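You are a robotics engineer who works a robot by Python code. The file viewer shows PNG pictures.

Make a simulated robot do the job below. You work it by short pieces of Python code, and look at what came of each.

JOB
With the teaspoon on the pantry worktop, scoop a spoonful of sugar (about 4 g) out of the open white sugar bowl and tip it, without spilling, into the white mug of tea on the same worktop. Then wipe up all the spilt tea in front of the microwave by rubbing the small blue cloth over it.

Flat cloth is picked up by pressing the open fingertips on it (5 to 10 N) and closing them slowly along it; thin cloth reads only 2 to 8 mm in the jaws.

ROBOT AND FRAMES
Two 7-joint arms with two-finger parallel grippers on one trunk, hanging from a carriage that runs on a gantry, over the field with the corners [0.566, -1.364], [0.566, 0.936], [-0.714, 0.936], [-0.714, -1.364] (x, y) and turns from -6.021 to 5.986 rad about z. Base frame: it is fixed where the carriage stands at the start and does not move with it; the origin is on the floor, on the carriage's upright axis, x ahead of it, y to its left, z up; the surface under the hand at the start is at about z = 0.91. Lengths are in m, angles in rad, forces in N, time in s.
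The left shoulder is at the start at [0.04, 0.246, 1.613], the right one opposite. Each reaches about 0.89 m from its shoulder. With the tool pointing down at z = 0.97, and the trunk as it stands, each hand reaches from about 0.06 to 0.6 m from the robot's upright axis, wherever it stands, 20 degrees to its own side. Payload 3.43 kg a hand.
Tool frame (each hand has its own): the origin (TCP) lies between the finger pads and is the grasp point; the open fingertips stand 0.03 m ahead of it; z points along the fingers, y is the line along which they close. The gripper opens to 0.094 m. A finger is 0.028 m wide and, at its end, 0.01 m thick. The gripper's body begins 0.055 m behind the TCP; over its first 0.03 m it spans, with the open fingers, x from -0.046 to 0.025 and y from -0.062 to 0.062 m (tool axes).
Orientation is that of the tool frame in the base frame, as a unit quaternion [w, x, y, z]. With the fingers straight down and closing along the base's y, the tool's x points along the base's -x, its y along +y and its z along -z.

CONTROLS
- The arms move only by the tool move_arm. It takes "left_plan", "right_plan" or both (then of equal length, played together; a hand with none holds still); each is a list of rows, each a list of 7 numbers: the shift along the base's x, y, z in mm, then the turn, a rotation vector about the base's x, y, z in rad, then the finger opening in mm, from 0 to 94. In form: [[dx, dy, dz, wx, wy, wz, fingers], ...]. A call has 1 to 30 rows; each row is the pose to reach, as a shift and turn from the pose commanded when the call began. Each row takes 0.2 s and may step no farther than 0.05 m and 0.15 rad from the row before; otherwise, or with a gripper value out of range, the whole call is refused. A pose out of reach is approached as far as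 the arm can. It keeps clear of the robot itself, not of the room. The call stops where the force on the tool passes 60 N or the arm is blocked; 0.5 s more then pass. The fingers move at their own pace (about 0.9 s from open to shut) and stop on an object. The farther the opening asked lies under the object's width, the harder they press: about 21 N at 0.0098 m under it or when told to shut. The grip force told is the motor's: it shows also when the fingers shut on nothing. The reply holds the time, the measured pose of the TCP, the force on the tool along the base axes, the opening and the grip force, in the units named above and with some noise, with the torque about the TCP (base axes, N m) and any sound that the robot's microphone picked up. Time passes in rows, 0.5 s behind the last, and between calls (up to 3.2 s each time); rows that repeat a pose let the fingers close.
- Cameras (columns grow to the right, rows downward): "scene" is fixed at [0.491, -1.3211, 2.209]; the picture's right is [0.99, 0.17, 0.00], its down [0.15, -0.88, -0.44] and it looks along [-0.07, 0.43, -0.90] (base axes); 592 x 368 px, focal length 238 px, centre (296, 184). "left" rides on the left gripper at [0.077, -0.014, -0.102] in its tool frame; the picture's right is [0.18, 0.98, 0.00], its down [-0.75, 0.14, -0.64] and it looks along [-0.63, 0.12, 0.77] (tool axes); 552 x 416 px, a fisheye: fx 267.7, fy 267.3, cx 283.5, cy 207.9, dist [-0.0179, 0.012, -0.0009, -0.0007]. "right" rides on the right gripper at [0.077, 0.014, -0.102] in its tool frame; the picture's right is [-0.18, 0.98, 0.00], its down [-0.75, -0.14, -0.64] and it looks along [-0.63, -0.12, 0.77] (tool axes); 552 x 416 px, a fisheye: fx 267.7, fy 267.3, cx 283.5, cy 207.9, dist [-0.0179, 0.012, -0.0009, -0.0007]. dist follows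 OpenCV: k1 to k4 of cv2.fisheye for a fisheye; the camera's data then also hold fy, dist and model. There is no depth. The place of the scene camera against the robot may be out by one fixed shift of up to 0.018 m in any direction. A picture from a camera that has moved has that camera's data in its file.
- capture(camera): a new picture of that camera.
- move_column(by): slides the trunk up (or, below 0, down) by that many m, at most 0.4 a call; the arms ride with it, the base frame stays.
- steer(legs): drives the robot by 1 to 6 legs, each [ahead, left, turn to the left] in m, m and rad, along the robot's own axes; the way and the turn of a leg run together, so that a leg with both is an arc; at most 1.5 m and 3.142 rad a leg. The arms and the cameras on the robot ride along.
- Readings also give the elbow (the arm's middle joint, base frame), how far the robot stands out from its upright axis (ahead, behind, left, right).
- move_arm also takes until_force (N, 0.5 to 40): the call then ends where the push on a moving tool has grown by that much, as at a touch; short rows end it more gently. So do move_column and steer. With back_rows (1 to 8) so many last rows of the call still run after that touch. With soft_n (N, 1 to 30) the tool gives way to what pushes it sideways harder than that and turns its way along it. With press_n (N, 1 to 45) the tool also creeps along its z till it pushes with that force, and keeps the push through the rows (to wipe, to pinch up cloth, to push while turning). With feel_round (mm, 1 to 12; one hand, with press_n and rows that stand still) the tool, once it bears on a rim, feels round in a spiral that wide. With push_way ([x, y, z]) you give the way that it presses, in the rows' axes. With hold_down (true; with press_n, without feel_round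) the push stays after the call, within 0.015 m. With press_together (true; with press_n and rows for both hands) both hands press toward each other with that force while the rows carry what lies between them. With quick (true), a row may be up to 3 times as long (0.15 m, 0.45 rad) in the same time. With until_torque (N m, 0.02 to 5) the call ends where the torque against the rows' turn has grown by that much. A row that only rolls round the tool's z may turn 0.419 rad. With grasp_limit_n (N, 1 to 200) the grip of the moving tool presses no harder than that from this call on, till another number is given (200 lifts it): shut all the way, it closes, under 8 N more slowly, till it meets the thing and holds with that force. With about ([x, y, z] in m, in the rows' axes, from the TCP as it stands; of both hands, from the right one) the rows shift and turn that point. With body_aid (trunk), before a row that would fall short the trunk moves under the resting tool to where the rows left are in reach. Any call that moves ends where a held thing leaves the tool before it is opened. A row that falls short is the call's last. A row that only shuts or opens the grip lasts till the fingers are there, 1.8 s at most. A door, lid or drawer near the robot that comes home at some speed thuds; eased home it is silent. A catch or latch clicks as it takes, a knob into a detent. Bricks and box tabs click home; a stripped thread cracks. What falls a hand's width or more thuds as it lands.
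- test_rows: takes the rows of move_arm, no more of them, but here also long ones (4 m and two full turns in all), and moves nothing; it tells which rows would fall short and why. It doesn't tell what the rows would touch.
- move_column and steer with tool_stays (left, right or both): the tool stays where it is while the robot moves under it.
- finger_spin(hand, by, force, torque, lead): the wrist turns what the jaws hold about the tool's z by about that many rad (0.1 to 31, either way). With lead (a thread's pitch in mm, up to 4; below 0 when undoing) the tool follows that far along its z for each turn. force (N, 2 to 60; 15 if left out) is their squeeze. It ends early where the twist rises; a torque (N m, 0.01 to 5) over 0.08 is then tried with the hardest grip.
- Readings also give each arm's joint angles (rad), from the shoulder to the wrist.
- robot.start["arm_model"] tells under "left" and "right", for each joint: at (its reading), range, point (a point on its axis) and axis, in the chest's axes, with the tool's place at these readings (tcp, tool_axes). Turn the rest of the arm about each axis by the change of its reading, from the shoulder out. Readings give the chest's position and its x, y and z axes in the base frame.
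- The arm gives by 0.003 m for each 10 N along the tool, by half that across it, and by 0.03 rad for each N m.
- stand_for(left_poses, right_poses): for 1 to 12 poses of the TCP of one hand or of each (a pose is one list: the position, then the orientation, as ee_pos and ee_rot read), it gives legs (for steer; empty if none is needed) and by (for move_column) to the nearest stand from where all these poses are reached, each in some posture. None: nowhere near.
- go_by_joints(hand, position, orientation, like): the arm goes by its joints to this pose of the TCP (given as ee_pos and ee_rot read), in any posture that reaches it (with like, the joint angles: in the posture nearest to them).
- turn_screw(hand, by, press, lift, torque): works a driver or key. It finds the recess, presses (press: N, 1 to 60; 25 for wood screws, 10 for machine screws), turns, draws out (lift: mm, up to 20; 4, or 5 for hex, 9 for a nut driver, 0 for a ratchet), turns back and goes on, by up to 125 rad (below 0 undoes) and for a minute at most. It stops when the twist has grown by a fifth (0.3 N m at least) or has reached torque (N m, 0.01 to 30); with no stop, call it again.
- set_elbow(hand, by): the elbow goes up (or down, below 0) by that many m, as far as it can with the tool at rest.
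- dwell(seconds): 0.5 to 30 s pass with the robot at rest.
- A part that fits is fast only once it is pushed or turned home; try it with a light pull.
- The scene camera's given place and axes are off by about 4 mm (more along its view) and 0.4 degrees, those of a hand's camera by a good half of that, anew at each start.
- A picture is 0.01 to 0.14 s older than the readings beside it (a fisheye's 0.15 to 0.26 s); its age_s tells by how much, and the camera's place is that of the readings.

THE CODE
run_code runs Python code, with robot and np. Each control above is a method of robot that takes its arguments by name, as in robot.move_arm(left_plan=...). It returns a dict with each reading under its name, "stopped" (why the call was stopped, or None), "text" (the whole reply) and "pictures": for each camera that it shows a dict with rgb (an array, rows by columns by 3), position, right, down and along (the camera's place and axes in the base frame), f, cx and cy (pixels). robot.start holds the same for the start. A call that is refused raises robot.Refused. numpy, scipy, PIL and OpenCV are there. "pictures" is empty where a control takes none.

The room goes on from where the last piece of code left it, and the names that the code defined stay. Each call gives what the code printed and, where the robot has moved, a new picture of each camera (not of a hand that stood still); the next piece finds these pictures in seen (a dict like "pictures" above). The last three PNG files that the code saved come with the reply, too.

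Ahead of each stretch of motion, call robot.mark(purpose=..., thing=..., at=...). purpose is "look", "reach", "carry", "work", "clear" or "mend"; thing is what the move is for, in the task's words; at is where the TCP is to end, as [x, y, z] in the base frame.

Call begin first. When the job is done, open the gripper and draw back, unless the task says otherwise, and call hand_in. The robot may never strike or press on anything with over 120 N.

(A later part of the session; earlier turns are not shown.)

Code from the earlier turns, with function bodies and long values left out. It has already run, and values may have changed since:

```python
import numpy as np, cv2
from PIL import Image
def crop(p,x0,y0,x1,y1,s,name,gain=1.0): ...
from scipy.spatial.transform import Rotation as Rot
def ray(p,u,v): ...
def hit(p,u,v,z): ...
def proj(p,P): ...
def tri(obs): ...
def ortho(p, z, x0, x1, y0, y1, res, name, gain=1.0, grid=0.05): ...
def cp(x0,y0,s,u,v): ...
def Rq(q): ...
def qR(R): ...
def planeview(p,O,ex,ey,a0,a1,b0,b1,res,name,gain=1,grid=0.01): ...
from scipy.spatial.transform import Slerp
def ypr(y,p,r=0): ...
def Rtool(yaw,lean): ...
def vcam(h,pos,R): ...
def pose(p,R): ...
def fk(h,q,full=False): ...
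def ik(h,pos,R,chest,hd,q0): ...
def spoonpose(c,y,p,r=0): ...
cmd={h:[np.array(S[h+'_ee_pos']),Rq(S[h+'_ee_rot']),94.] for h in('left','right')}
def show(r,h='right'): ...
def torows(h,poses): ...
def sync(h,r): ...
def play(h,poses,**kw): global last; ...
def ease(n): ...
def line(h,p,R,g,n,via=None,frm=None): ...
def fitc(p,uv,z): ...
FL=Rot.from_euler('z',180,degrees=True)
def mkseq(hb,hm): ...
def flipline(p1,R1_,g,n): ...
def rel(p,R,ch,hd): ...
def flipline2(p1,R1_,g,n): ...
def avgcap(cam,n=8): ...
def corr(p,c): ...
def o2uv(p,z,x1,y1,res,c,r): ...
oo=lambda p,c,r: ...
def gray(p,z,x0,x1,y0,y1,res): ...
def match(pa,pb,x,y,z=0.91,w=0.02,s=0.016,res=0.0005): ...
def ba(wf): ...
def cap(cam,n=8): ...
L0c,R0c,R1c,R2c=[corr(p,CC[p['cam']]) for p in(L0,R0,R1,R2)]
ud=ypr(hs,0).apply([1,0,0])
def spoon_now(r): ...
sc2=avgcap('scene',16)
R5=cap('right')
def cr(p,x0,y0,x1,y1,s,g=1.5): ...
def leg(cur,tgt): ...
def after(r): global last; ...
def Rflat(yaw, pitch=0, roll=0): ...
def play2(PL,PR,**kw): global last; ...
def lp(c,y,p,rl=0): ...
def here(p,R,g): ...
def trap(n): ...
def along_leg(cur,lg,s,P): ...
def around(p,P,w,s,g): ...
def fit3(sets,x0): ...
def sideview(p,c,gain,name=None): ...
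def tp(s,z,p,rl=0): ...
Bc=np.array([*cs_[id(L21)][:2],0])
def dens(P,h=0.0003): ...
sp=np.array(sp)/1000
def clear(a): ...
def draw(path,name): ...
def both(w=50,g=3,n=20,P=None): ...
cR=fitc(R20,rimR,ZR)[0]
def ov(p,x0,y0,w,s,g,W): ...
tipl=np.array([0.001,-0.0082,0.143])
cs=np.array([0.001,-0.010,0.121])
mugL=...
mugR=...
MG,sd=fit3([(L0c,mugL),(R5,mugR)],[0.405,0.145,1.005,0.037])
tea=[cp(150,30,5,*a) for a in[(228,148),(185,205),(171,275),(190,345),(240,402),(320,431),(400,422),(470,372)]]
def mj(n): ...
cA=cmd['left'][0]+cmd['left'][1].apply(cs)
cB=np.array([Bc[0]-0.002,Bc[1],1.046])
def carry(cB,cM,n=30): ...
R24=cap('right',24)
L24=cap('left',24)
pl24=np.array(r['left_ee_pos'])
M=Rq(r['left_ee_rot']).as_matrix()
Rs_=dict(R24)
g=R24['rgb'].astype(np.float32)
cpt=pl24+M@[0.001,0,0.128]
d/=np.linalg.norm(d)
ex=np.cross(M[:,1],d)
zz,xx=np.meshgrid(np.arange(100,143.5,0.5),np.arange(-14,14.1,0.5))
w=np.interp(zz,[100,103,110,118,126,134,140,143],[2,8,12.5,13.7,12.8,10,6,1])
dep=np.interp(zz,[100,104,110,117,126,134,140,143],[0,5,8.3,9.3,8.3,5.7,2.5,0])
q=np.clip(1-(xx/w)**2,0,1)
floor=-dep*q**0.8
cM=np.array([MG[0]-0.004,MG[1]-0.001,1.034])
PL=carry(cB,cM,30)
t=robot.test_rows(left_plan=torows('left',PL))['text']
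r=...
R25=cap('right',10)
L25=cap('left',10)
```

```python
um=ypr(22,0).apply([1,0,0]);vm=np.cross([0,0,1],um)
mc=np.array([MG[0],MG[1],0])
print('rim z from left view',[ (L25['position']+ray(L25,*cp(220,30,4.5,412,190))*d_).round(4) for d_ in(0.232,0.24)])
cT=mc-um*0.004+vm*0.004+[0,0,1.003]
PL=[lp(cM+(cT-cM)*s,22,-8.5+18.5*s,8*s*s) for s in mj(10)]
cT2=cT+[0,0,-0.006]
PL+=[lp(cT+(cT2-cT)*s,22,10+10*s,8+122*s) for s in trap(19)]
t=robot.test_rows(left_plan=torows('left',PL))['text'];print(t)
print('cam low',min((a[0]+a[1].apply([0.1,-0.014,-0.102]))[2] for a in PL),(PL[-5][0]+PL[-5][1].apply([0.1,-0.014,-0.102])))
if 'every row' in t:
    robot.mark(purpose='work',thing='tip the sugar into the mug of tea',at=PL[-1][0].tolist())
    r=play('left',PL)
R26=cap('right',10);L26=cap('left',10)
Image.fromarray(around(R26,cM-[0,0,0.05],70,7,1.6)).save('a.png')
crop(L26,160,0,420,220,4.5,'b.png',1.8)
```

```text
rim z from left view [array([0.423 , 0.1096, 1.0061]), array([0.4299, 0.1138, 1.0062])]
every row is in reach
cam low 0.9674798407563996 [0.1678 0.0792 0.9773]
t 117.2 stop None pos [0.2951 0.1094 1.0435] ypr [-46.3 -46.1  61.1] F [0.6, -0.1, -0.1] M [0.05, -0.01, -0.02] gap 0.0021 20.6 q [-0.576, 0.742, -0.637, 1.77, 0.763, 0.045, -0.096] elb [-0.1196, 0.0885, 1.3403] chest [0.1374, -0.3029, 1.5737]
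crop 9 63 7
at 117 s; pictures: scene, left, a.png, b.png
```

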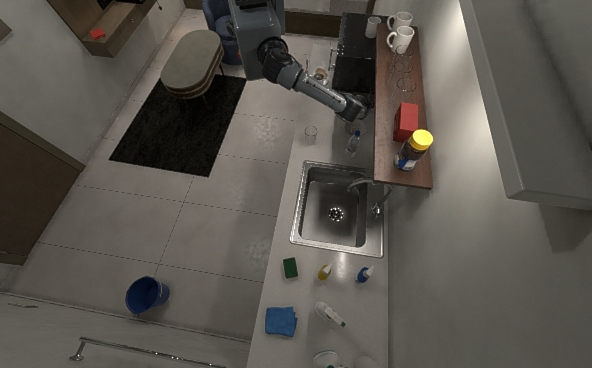

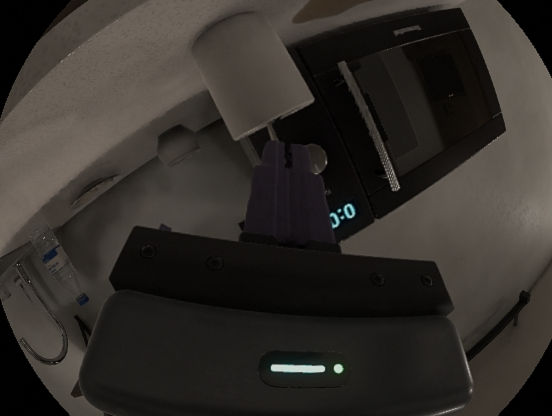

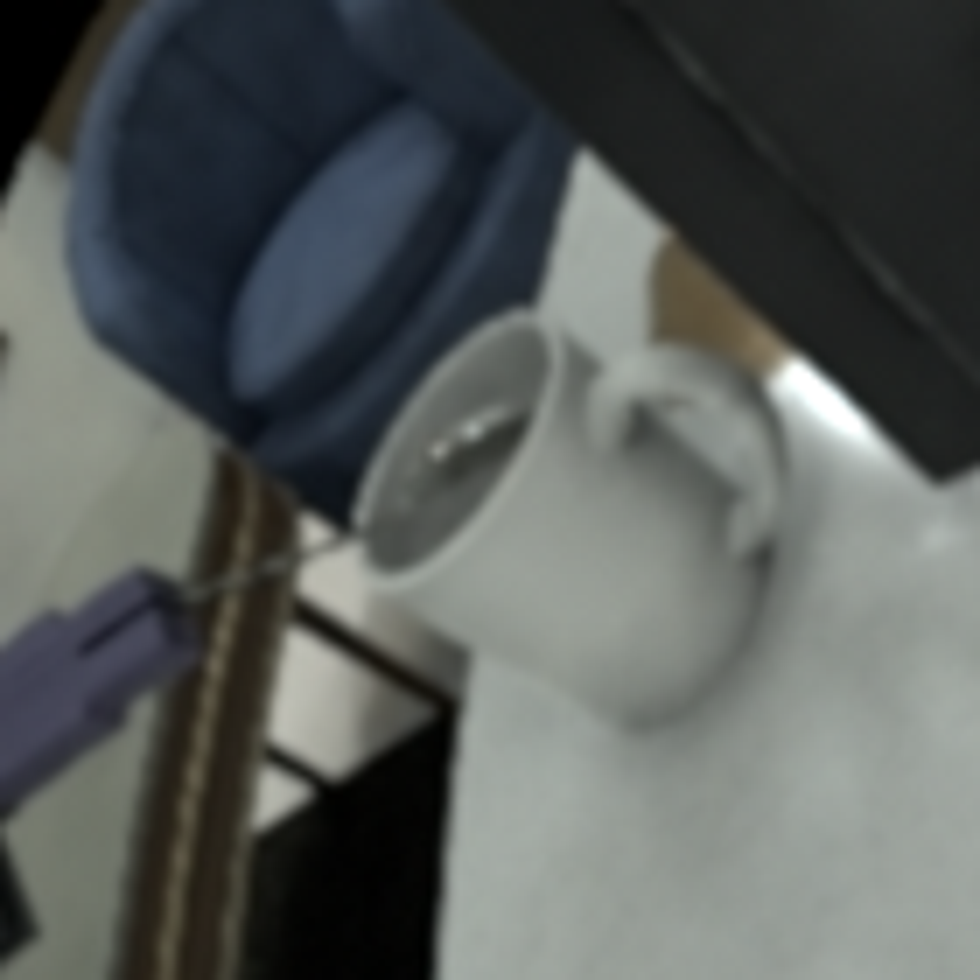

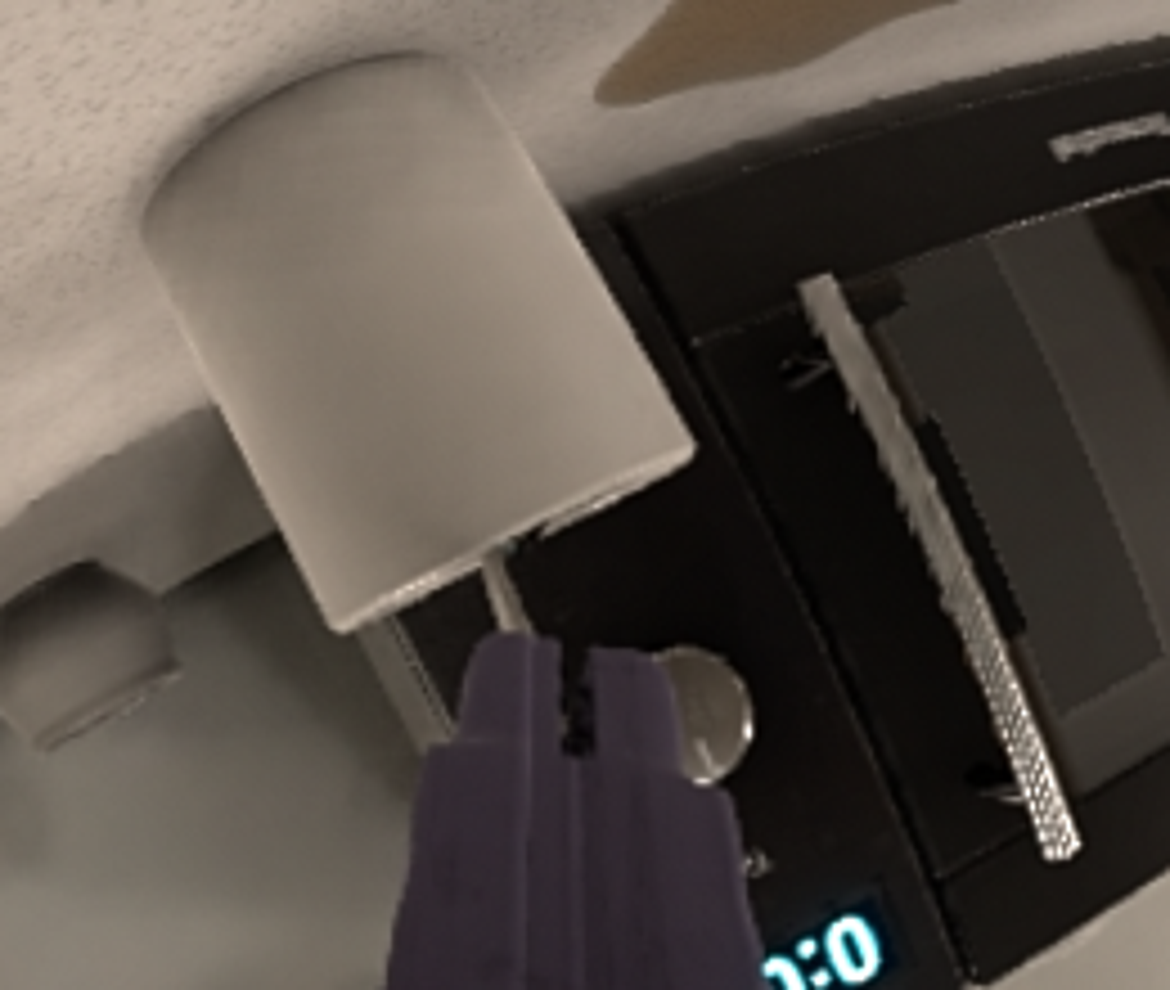

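```python
print('mw handle',tri([(L26,*cp(160,0,4.5,815,282)),(L0c,768/2.4,383/2.4)]))
Rp=Rflat(-15.3,27,0);tip0=np.array([0.533,-0.1555,0])
pp=tip0-Rp.apply(tipl);pp[2]=0.9097+0.002-Rp.apply(sp)[:,2].min();cP=pp+Rp.apply(cs);print(pp,cP)
n=29;PL=[]
ctrl=[cT2,cT2+[0,0,0.11],np.array([0.42,0.02,1.10]),cP+[-0.02,0.01,0.13],cP]
from math import comb
def bez(C,s): k=len(C)-1;return sum(comb(k,i)*s**i*(1-s)**(k-i)*np.array(C[i]) for i in range(k+1))
w=np.r_[0,0,0.4,0.8,np.ones(17),0.8,0.4,np.zeros(6)];fr=np.cumsum(w)/w.sum()
for s,f in zip(mj(n),fr): PL.append(lp(bez(ctrl,s),22-37.3*f,20+7*f,130*(1-f)))
def mugclear(a):
    W=a[0]+a[1].apply(sp);rr=np.linalg.norm(W[:,:2]-MG[:2],axis=1);return np.hypot(rr-0.039,np.clip(W[:,2]-1.004,0,None)).min()
print([round(mugclear(a),3) for a in PL[:14]])
t=robot.test_rows(left_plan=torows('left',PL))['text'];print(t)
if 'every row' in t:
    robot.mark(purpose='carry',thing='teaspoon back to its place',at=pp.tolist())
    r=play('left',PL)
R27=cap('right',12);L27=cap('left',12)
Image.fromarray(around(R27,[0.48,-0.14,0.93],60,8,1.5)).save('a.png')
crop(L27,230,60,340,180,8,'b.png',1.6)
```

```text
mw handle (array([0.4629, 0.2596, 0.976 ]), [array([ 0.2, -0.1]), array([-0.3,  0.1])])
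[ 0.4068 -0.1199  0.9702] [ 0.5149 -0.1505  0.9241]
[np.float64(0.007), np.float64(0.01), np.float64(0.015), np.float64(0.018), np.float64(0.024), np.float64(0.03), np.float64(0.038), np.float64(0.043), np.float64(0.046), np.float64(0.052), np.float64(0.061), np.float64(0.074), np.float64(0.087), np.float64(0.102)]
every row is in reach
t 123.4 stop None pos [ 0.4074 -0.1194  0.9707] ypr [ 74.4  -0.3 -63.2] F [0.2, -0.1, 1.8] M [-0.01, -0.16, 0.02] gap 0.0021 21.5 q [-0.333, 0.387, -0.667, 1.546, 0.033, 0.052, 1.67] elb [-0.0455, 0.0053, 1.2638] chest [0.1375, -0.3028, 1.5736]
crop 75 235 8
at 123 s; pictures: scene, left, a.png, b.png
```

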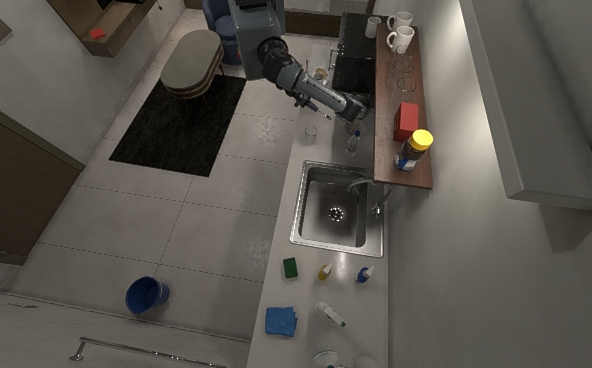

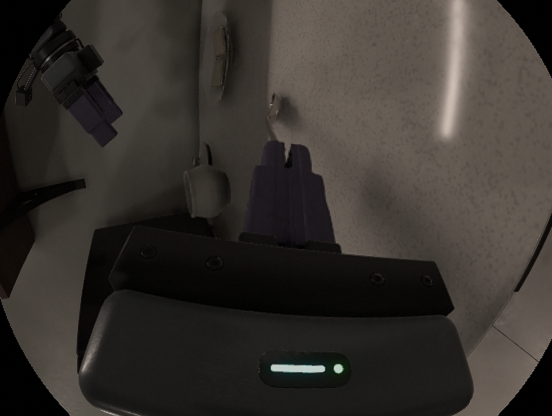

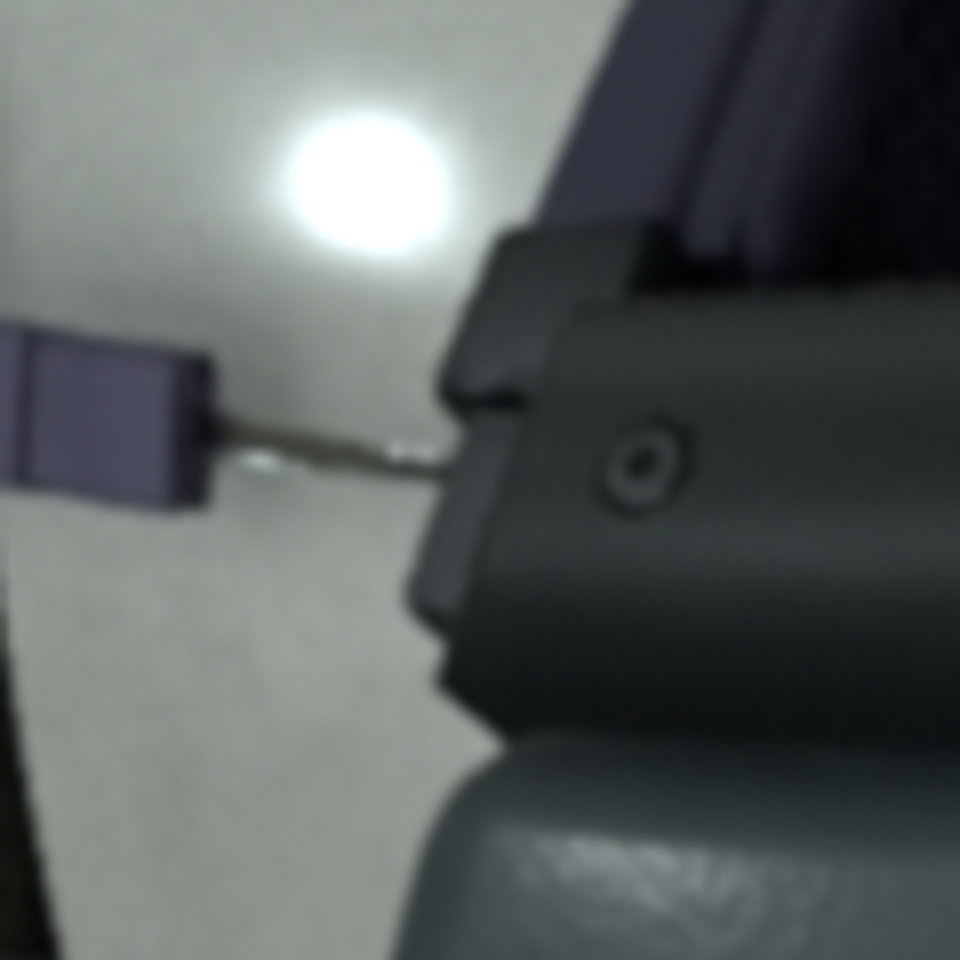

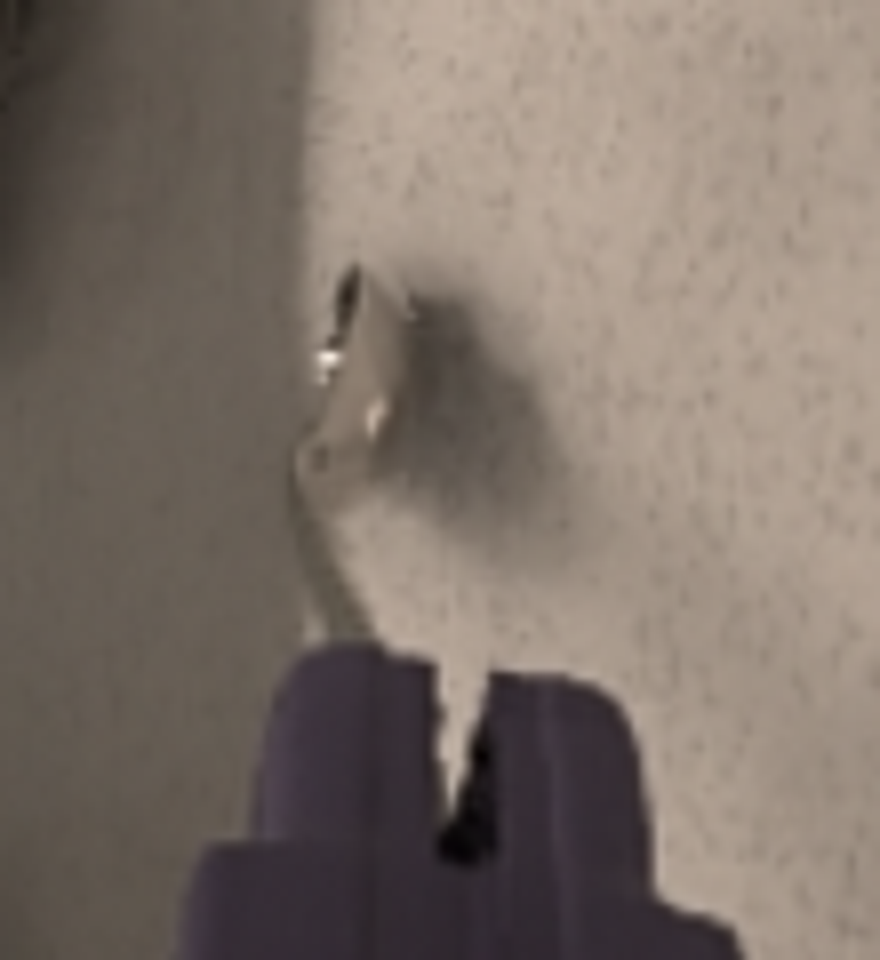

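```python
p_,R_,_=cmd['left']
robot.mark(purpose='clear',thing='teaspoon',at=[0.29,0.025,1.12])
PL=[(p_,R_,g) for g in(13,22,32,42,52,62,62)]+[(p_-ud*d_,R_,62) for d_ in(0.003,0.008,0.015,0.023,0.032,0.04,0.045)]
r=play('left',PL);print(r['text'].splitlines()[-1])
R28=cap('right',8);L28=cap('left',8)
crop(L28,200,20,400,200,5,'b.png',1.6)
```

```text
t 127.8 stop None pos [ 0.3637 -0.1063  0.9689] ypr [ 74.6  -0.  -63.1] F [0.3, -0.5, -0.3] M [0.02, 0.01, 0.0] gap 0.0621 0.0 q [-0.415, 0.466, -0.661, 1.599, 0.063, 0.101, 1.693] elb [-0.072, 0.0223, 1.2775] chest [0.1374, -0.3028, 1.5737]
chest axes: [[0.9174, 0.398, 0.0], [-0.398, 0.9174, 0.0], [0.0, 0.0, 1.0]]
at 128 s; pictures: scene, left, b.png
```

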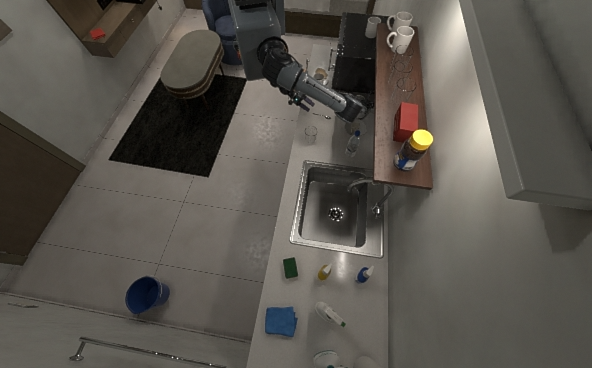

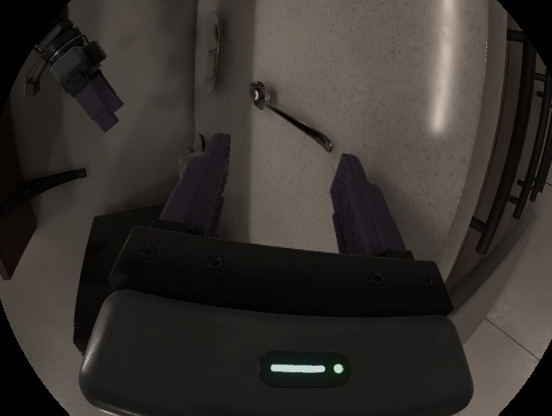

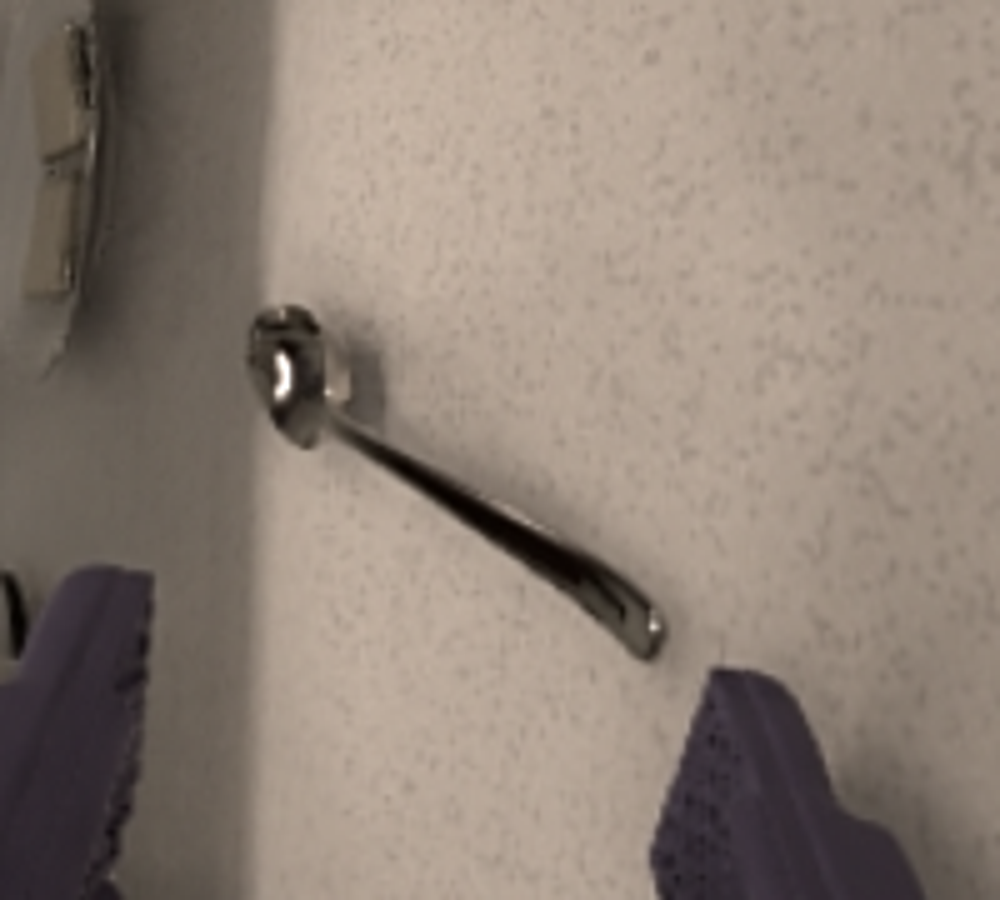

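```python
print('spoon end',hit(L28,*cp(200,20,5,658,648),0.912),'bowl',hit(L28,*cp(200,20,5,288,372),0.922))
print('side wall',hit(sc2,5,293,0),hit(sc2,245,341,0),'bar',hit(sc2,82,339,0.9),hit(sc2,82,339,1.2))
ch=np.array(r['chest position']);hd=np.rad2deg(r['robot x, y, heading'][2]);Zc=ypr(hd,0)
n=20
pLt=ch*[1,1,0]+Zc.apply([0.28,0.25,1.12])
PL=line('left',pLt,Rtool(hd,12),94,n,via=cmd['left'][0]+[-0.06,0.02,0.13])
pRt=ch*[1,1,0]+Zc.apply([0.33,-0.24,1.13]);pr0,Rr0,_=cmd['right']
slR=Slerp([0,1],Rot.concatenate([Rr0*FL,Rtool(hd,0)]))
PR=[(bez([pr0,[0.55,-0.25,1.14],pRt],s),slR(s)*Rot.from_euler('z',-180+90*s,degrees=True),94-24*s) for s in trap(n)]
print(pLt,pRt)
t=robot.test_rows(right_plan=torows('right',PR),left_plan=torows('left',PL))['text'];print(t)
if 'every row' in t:
    r=play2(PL,PR)
    L29=cap('left',10);crop(L29,0,0,552,416,2.4,'a.png',1.6)
    if not r['stopped']:
        robot.mark(purpose='reach',thing='small blue cloth',at=[0.432,-1.41,0.943])
        cur=np.array(r['robot x, y, heading']);lg=leg(cur,np.array([0.03,-1.06,0.0]))
        print([along_leg(cur,lg,s,r['right_elbow']).round(2) for s in(0.5,1)],[along_leg(cur,lg,s,r['right_ee_pos']).round(2) for s in(0.25,0.5,0.75,1)])
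```

```text
spoon end [ 0.4019 -0.1173  0.912 ] bowl [ 0.5118 -0.1493  0.922 ]
side wall [-1.9381 -1.6701  0.    ] [ 0.1453 -1.6627  0.    ] bar [-0.461  -1.6421  0.9   ] [-0.2428 -1.5686  1.2   ]
[0.2942 0.0382 1.12  ] [ 0.5358 -0.391   1.13  ]
every row is in reach
t 132.4 stop None pos [0.2941 0.0379 1.1185] ypr [ 23.7 -12.1   0. ] F [0.3, -1.0, -0.3] M [0.02, -0.02, 0.02] gap 0.094 0.1 q [0.14, 0.948, -0.7, 2.269, -1.452, -0.958, 2.424] elb [0.021, 0.2031, 1.3631] chest [0.1374, -0.3028, 1.5732]
t 132.4 stop None pos [ 0.534  -0.3907  1.1296] ypr [113.6   0.1  -0.1] F [0.2, 1.0, -1.1] M [0.01, -0.01, -0.04] gap 0.0715 0.1 q [1.136, 0.932, -1.682, 2.094, -1.288, -0.45, 1.108] elb [0.5585, -0.6635, 1.4761] chest [0.1374, -0.3028, 1.5732]
[array([ 0.46, -1.13,  1.48]), array([ 0.27, -1.56,  1.48])] [array([ 0.52, -0.62,  1.13]), array([ 0.49, -0.85,  1.13]), array([ 0.44, -1.08,  1.13]), array([ 0.36, -1.3 ,  1.13])]
at 132 s; pictures: scene, right, left, a.png
```

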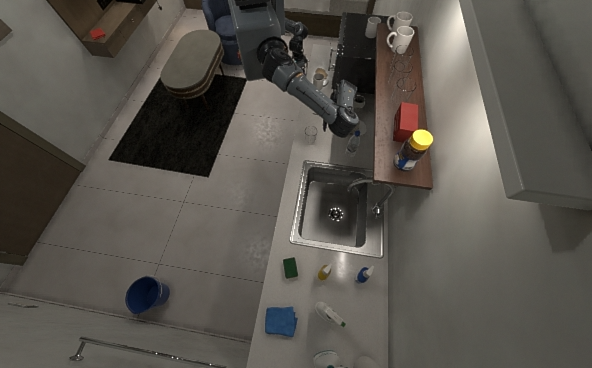

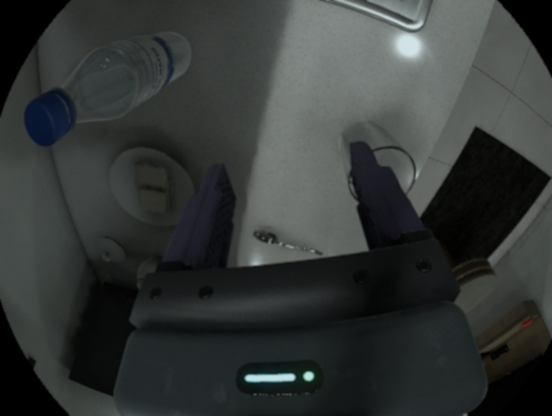

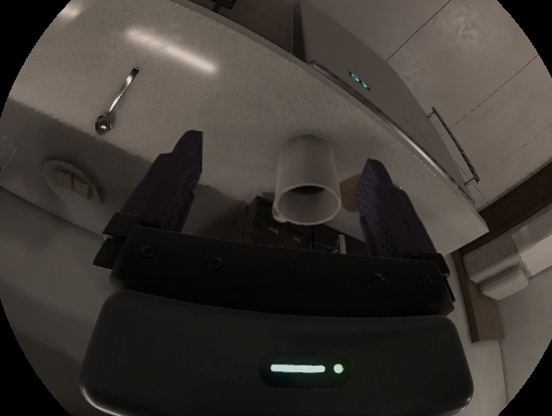

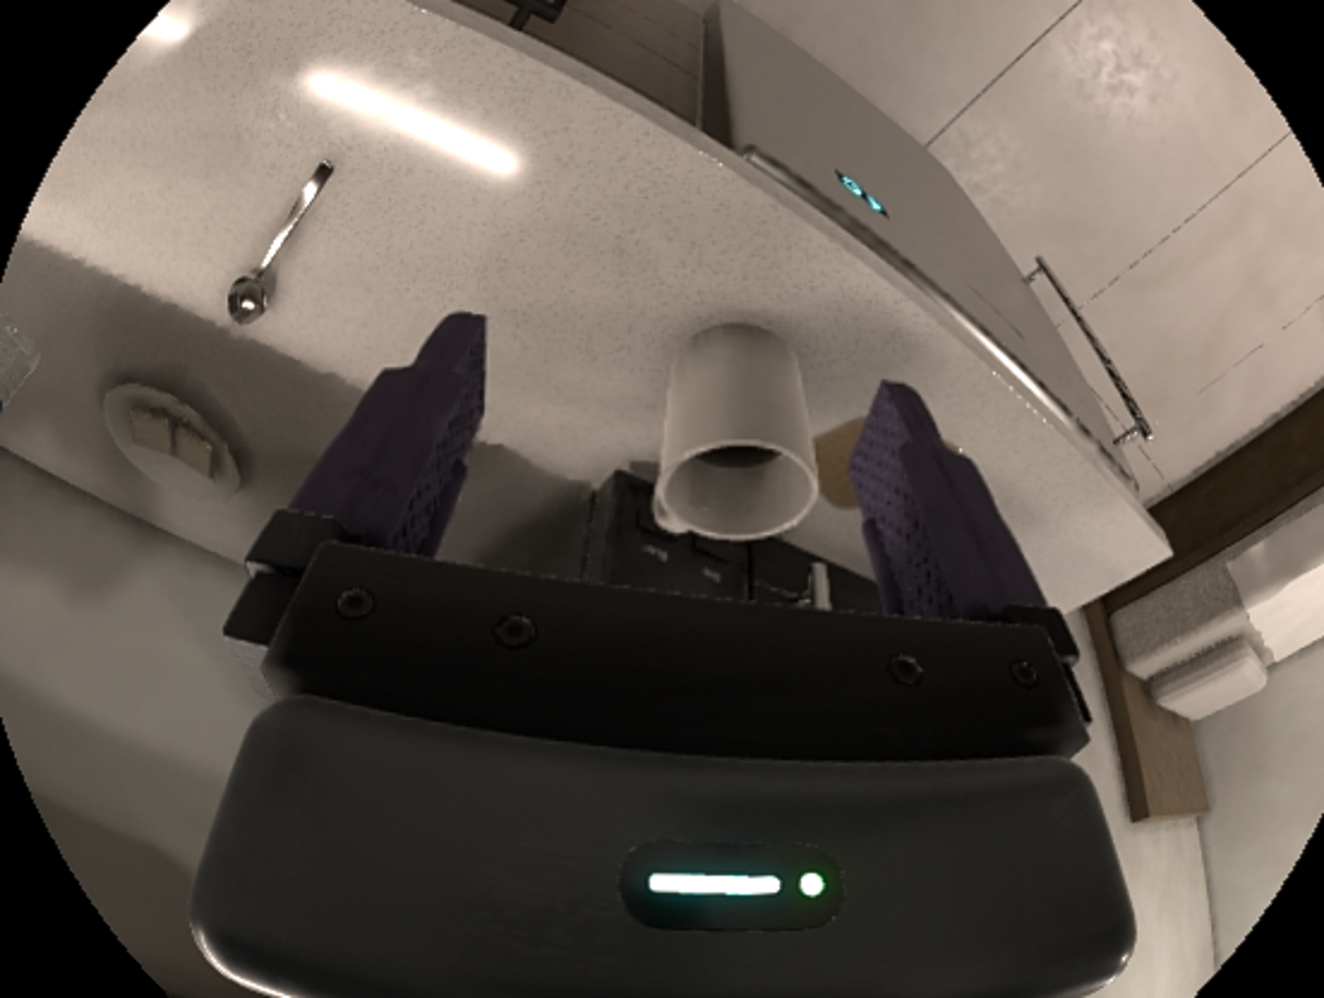

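```python
r=after(robot.set_elbow(hand='right',by=-0.23))
cur=np.array(r['robot x, y, heading']);lg=leg(cur,np.array([0.03,-1.08,0.0]))
el=along_leg(cur,lg,1,r['right_elbow']);print(el)
if el[1]>-1.49:
    r=after(robot.steer(legs=[lg]))
    R30=cap('right',8);crop(R30,0,0,552,416,2.4,'a.png',1.4)
```

```text
t 133.5 stop None pos [ 0.5341 -0.3905  1.1296] ypr [113.6   0.1   0.1] F [-0.6, -0.1, -0.2] M [-0.05, 0.01, -0.03] gap 0.0715 0.0 q [0.864, 0.925, -1.335, 2.075, -1.459, -0.524, 1.066] elb [0.5372, -0.6733, 1.43] chest [0.1377, -0.3033, 1.5721]
left [0.2936, 0.0376, 1.1185] [0.0217, 0.2026, 1.3667] base [0.1395, -0.3028, 0.411] out [0.429, 0.094, 0.59, 0.571] trunk [-0.727, 0.054]
[ 0.2466 -1.5785  1.43  ]
at 134 s; pictures: scene
```

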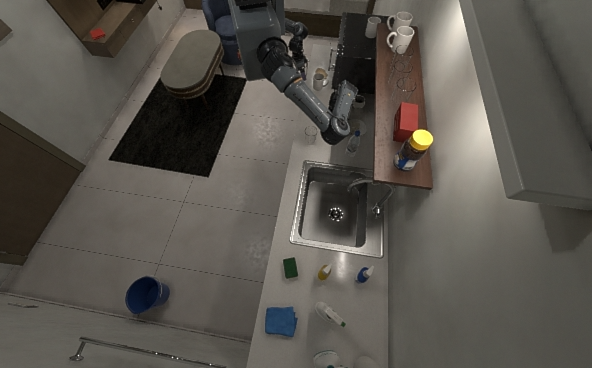

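```python
qa=np.array(r['right_joint angles'])
for st in([0.06,-0.98,-0.15],[0.10,-1.0,-0.45],[0.12,-1.02,-0.7]):
    chs=np.array([st[0],st[1],1.573]);Zs=ypr(np.rad2deg(st[2]),0)
    T,M,PP=fk('right',qa,True);print(st,'hand',(chs+Zs.apply(T)).round(2),'elbow',(chs+Zs.apply(PP[3])).round(2))
    qb,er,PP=ik('right',[0.42,-1.41,1.06],Rtool(0,0),chs,st[2],np.array([0.2,0.1,0.2,1.5,0,-1.6,-0.4]));print(qb.round(2),er,PP[3].round(2))
    print([(chs+Zs.apply(fk('right',qa+(qb-qa)*s)[0])).round(2).tolist() for s in(0.25,0.5,0.75)])
    p0=chs+Zs.apply(T);R0_=Zs*Rot.from_matrix(M)
    PP_=line('right',[0.42,-1.41,1.06],Rtool(0,0),70,14,frm=(p0,R0_,70))+[(np.array([0.432,-1.41,0.94]),Rtool(0,0),70)]
    q=qa.copy();els=[]
    for a in PP_: q,er,PP=ik('right',a[0],a[1],chs,st[2],q);els.append(PP[3][1])
    print(q.round(2),min(els))
    Zd=ypr(np.rad2deg(cur[2]-st[2]),0);chn=np.array(r['chest position'])
    print(robot.test_rows(right_plan=torows('right',[(Zd.apply(a[0]-chs)+chn,Zd*a[1],70) for a in PP_]))['text'])
```

```text
[0.06, -0.98, -0.15] hand [ 0.35 -1.27  1.13] elbow [ 0.2  -1.51  1.43]
[ 0.02  0.01  0.32  1.68 -0.01 -1.7  -0.46] 1.615940842119739e-05 [ 0.1  -1.25  1.23]
[[0.52, -1.16, 1.2], [0.62, -1.2, 1.27], [0.6, -1.34, 1.21]]
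[ 0.68  0.76 -1.3   1.11 -0.93 -0.36  1.56] -1.5190725985393563
every row is in reach
[0.1, -1.0, -0.45] hand [ 0.29 -1.36  1.13] elbow [ 0.08 -1.54  1.43]
[ 0.1  -0.01 -0.03  1.59 -0.04 -1.69 -0.38] 1.1126546652359565e-05 [ 0.09 -1.26  1.24]
[[0.47, -1.3, 1.17], [0.56, -1.33, 1.22], [0.55, -1.4, 1.18]]
[ 0.8   0.44 -1.38  0.95 -0.99 -0.44  1.43] -1.5427942608256353
every row is in reach
[0.12, -1.02, -0.7] hand [ 0.22 -1.41  1.13] elbow [-0.03 -1.54  1.43]
[ 0.2  -0.07 -0.29  1.46 -0.07 -1.66 -0.34] 2.0699327433854515e-05 [ 0.08 -1.27  1.25]
[[0.4, -1.39, 1.15], [0.5, -1.41, 1.19], [0.5, -1.45, 1.15]]
[ 0.86  0.12 -1.46  0.7  -1.   -0.44  1.28] -1.540947436164721
every row is in reach
at 134 s; pictures: scene
```

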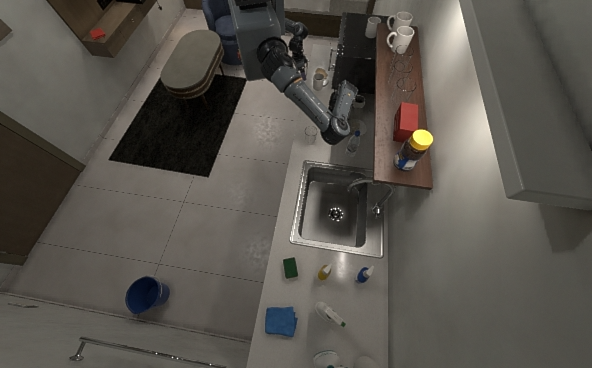

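```python
lg=leg(cur,np.array([0.10,-0.92,-0.4]))
print([along_leg(cur,lg,s,r['right_ee_pos']).round(2) for s in(0.25,0.5,0.75,1)],[along_leg(cur,lg,s,r['left_ee_pos']).round(2) for s in(0.25,0.5,0.75,1)],along_leg(cur,lg,1,r['right_elbow']),along_leg(cur,lg,1,r['left_elbow']))
r=after(robot.steer(legs=[lg]))
if not r['stopped']:
    P=line('right',[0.425,-1.408,1.03],Rtool(0,0),70,14)
    t=robot.test_rows(right_plan=torows('right',P))['text'];print(t)
    if 'every row' in t: r=play('right',P)
R30=cap('right',10);crop(R30,0,0,552,416,2.2,'a.png',1.4)
ortho(R30,0.915,0.32,0.56,-1.53,-1.29,0.0003,'b.png',1.4,0.02)
```

```text
[array([ 0.55, -0.62,  1.13]), array([ 0.51, -0.85,  1.13]), array([ 0.43, -1.07,  1.13]), array([ 0.31, -1.27,  1.13])] [array([ 0.4 , -0.15,  1.12]), array([ 0.46, -0.36,  1.12]), array([ 0.48, -0.58,  1.12]), array([ 0.45, -0.8 ,  1.12])] [ 0.1053 -1.4635  1.43  ] [ 0.3853 -0.4865  1.3667]
t 137.5 stop None pos [ 0.3056 -1.2773  1.1286] ypr [67.2  0.1 -0.1] F [-0.1, 0.7, 0.1] M [0.01, -0.02, 0.01] gap 0.0715 0.1 q [0.864, 0.925, -1.337, 2.073, -1.457, -0.524, 1.065] elb [0.1037, -1.4729, 1.4314] chest [0.0968, -0.9282, 1.5735]
left [0.451, -0.8078, 1.1183] [0.3821, -0.4976, 1.3664] base [0.0964, -0.9266, -0.4] out [0.43, 0.094, 0.59, 0.571] trunk [-0.726, 0.055]
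every row is in reach
t 140.8 stop None pos [ 0.4258 -1.407   1.0297] ypr [-0.1  0.   0.1] F [0.1, -0.4, 1.9] M [-0.01, -0.01, -0.01] gap 0.0715 0.1 q [0.939, 0.714, -1.408, 1.225, -1.148, -0.339, 1.567] elb [0.1656, -1.4419, 1.4155] chest [0.0961, -0.9281, 1.5738]
at 141 s; pictures: scene, right, left, a.png, b.png
```

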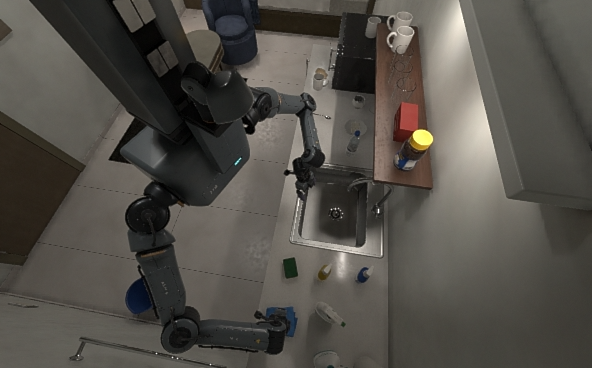

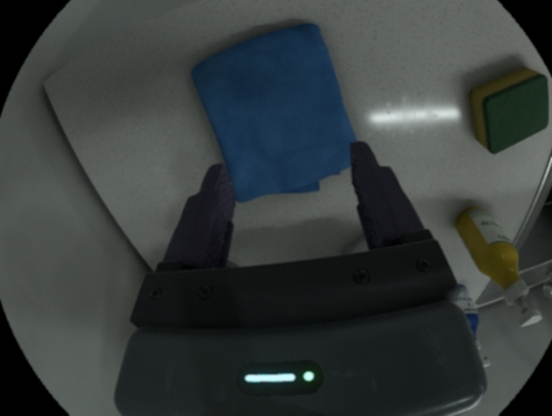

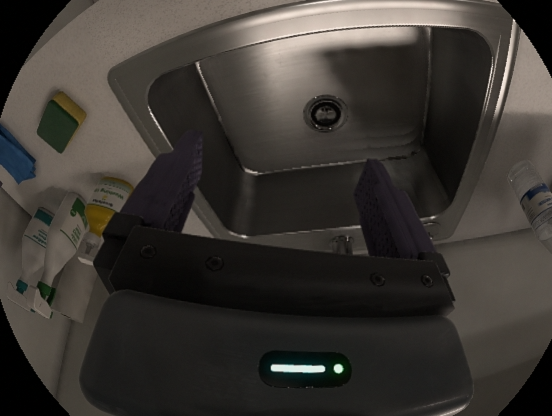

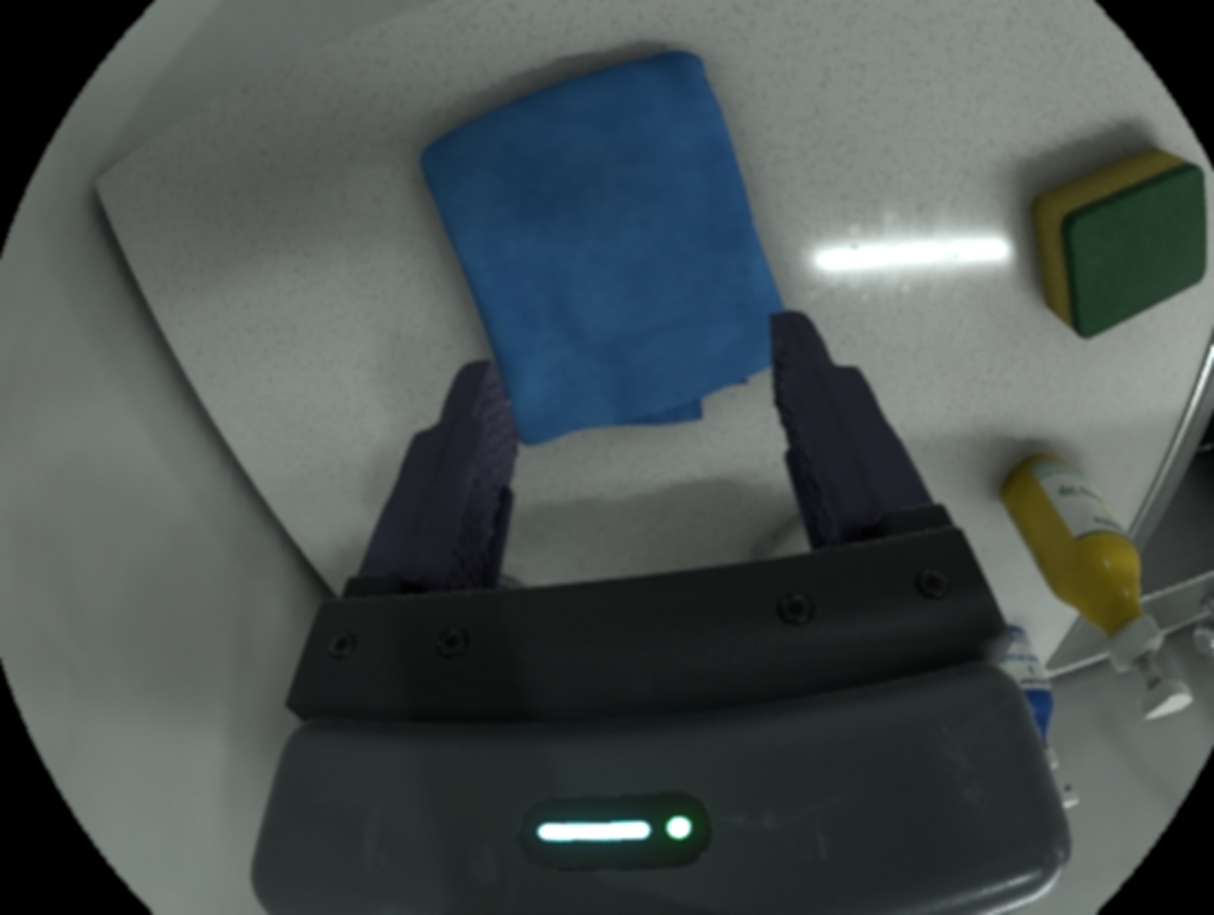

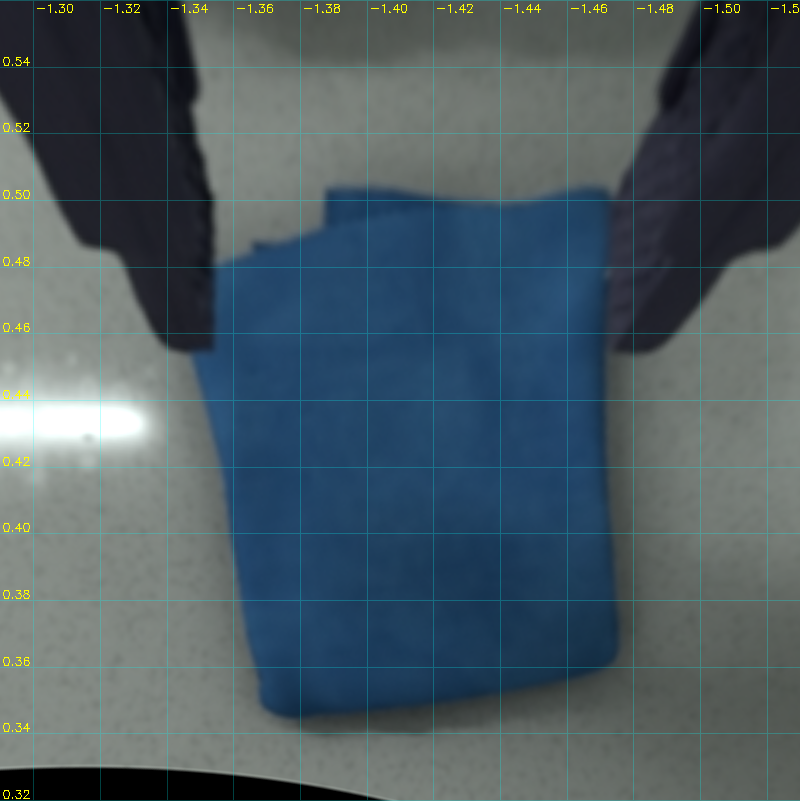

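```python
L30=cap('left',10)
Rc=Rtool(4,0);pc=np.array([0.424,-1.412,0.972])
r=play('right',line('right',pc,Rc,62,5),grasp_limit_n=200)
r=play('right',[(pc-[0,0,0.003*i],Rc,62) for i in range(1,13)],until_force=4)
R31=cap('right',6);L31=cap('left',6);crop(R31,100,20,480,300,3,'a.png',1.5)
Image.fromarray(np.hstack([cr(L30,0,100,70,200,7,2),cr(L31,0,100,70,200,7,2)])).save('b.png')
```

```text
t 142.3 stop None pos [ 0.4231 -1.4136  0.9731] ypr [4.1 0.2 0. ] F [-0.9, 0.3, -0.2] M [-0.03, -0.01, 0.0] gap 0.0634 0.1 q [0.888, 0.62, -1.457, 1.014, -1.018, -0.295, 1.374] elb [0.1815, -1.4202, 1.388] chest [0.0961, -0.9281, 1.5738]
t 144.5 stop stopped in row 9 (right hand): the force on the tool changed by as much as was asked; the commanded pose now lies on the row's line, as far along as the tool got pos [ 0.4244 -1.4122  0.9538] ypr [ 4.1  0.2 -0.1] F [-1.0, 1.3, 3.6] M [-0.04, 0.02, 0.01] gap 0.0619 0.1 q [0.885, 0.574, -1.503, 0.932, -0.97, -0.258, 1.354] elb [0.1914, -1.4105, 1.3834] chest [0.0961, -0.9282, 1.5736]
at 145 s; pictures: scene, right, a.png, b.png
```

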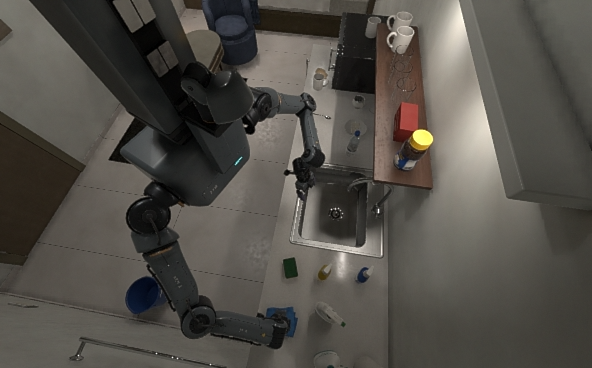

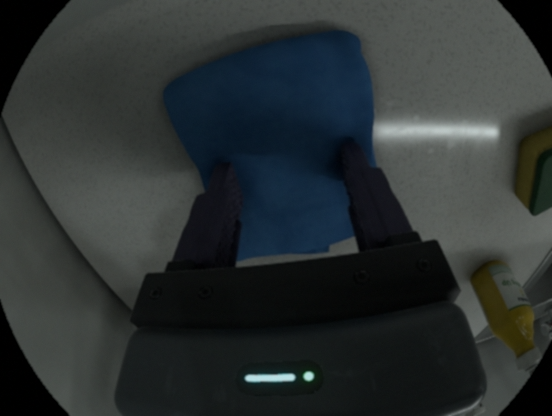

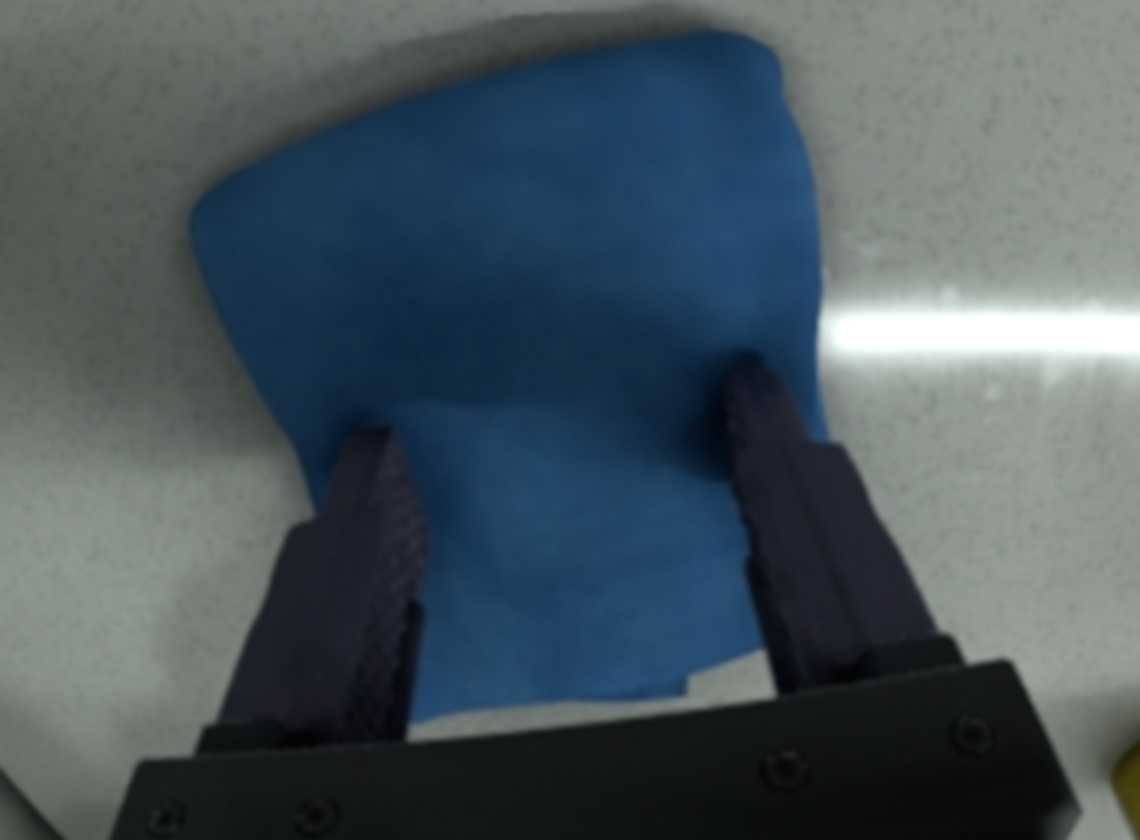

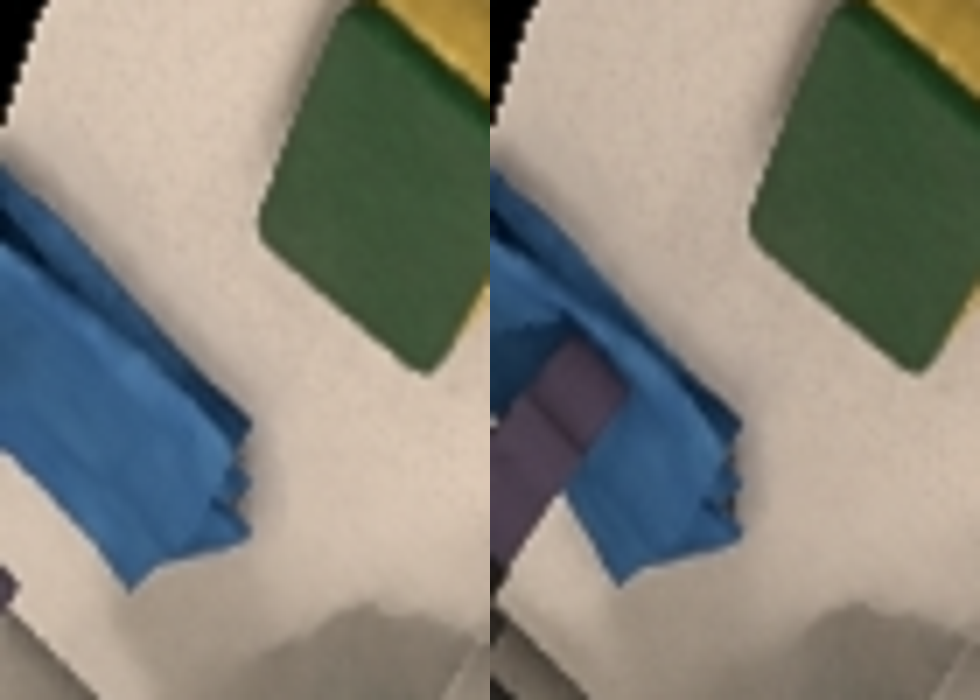

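```python
p_,R_,_=cmd['right']
r=play('right',[(p_,R_,62)]*3+[(p_,R_,g) for g in np.linspace(58,0,15)]+[(p_,R_,0)]*2,press_n=8);print(r['text'].splitlines()[-1])
R32=cap('right',3);L32=cap('left',3);crop(R32,100,20,480,300,3,'a.png',1.6)
Image.fromarray(np.hstack([cr(L31,0,100,70,200,7,2),cr(L32,0,100,70,200,7,2)])).save('b.png')
```

```text
t 150.3 stop None pos [ 0.4252 -1.4126  0.9536] ypr [ 4.  -0.2  0.1] F [0.6, -1.0, 7.6] M [-0.01, 0.01, 0.03] gap 0.0202 20.5 q [0.88, 0.578, -1.494, 0.932, -0.96, -0.253, 1.344] elb [0.1897, -1.4097, 1.3814] chest [0.0963, -0.9285, 1.5737]
chest axes: [[0.9197, -0.3927, 0.0005], [0.3927, 0.9197, -0.0004], [-0.0004, 0.0006, 1.0]]
at 150 s; pictures: scene, right, a.png, b.png
```

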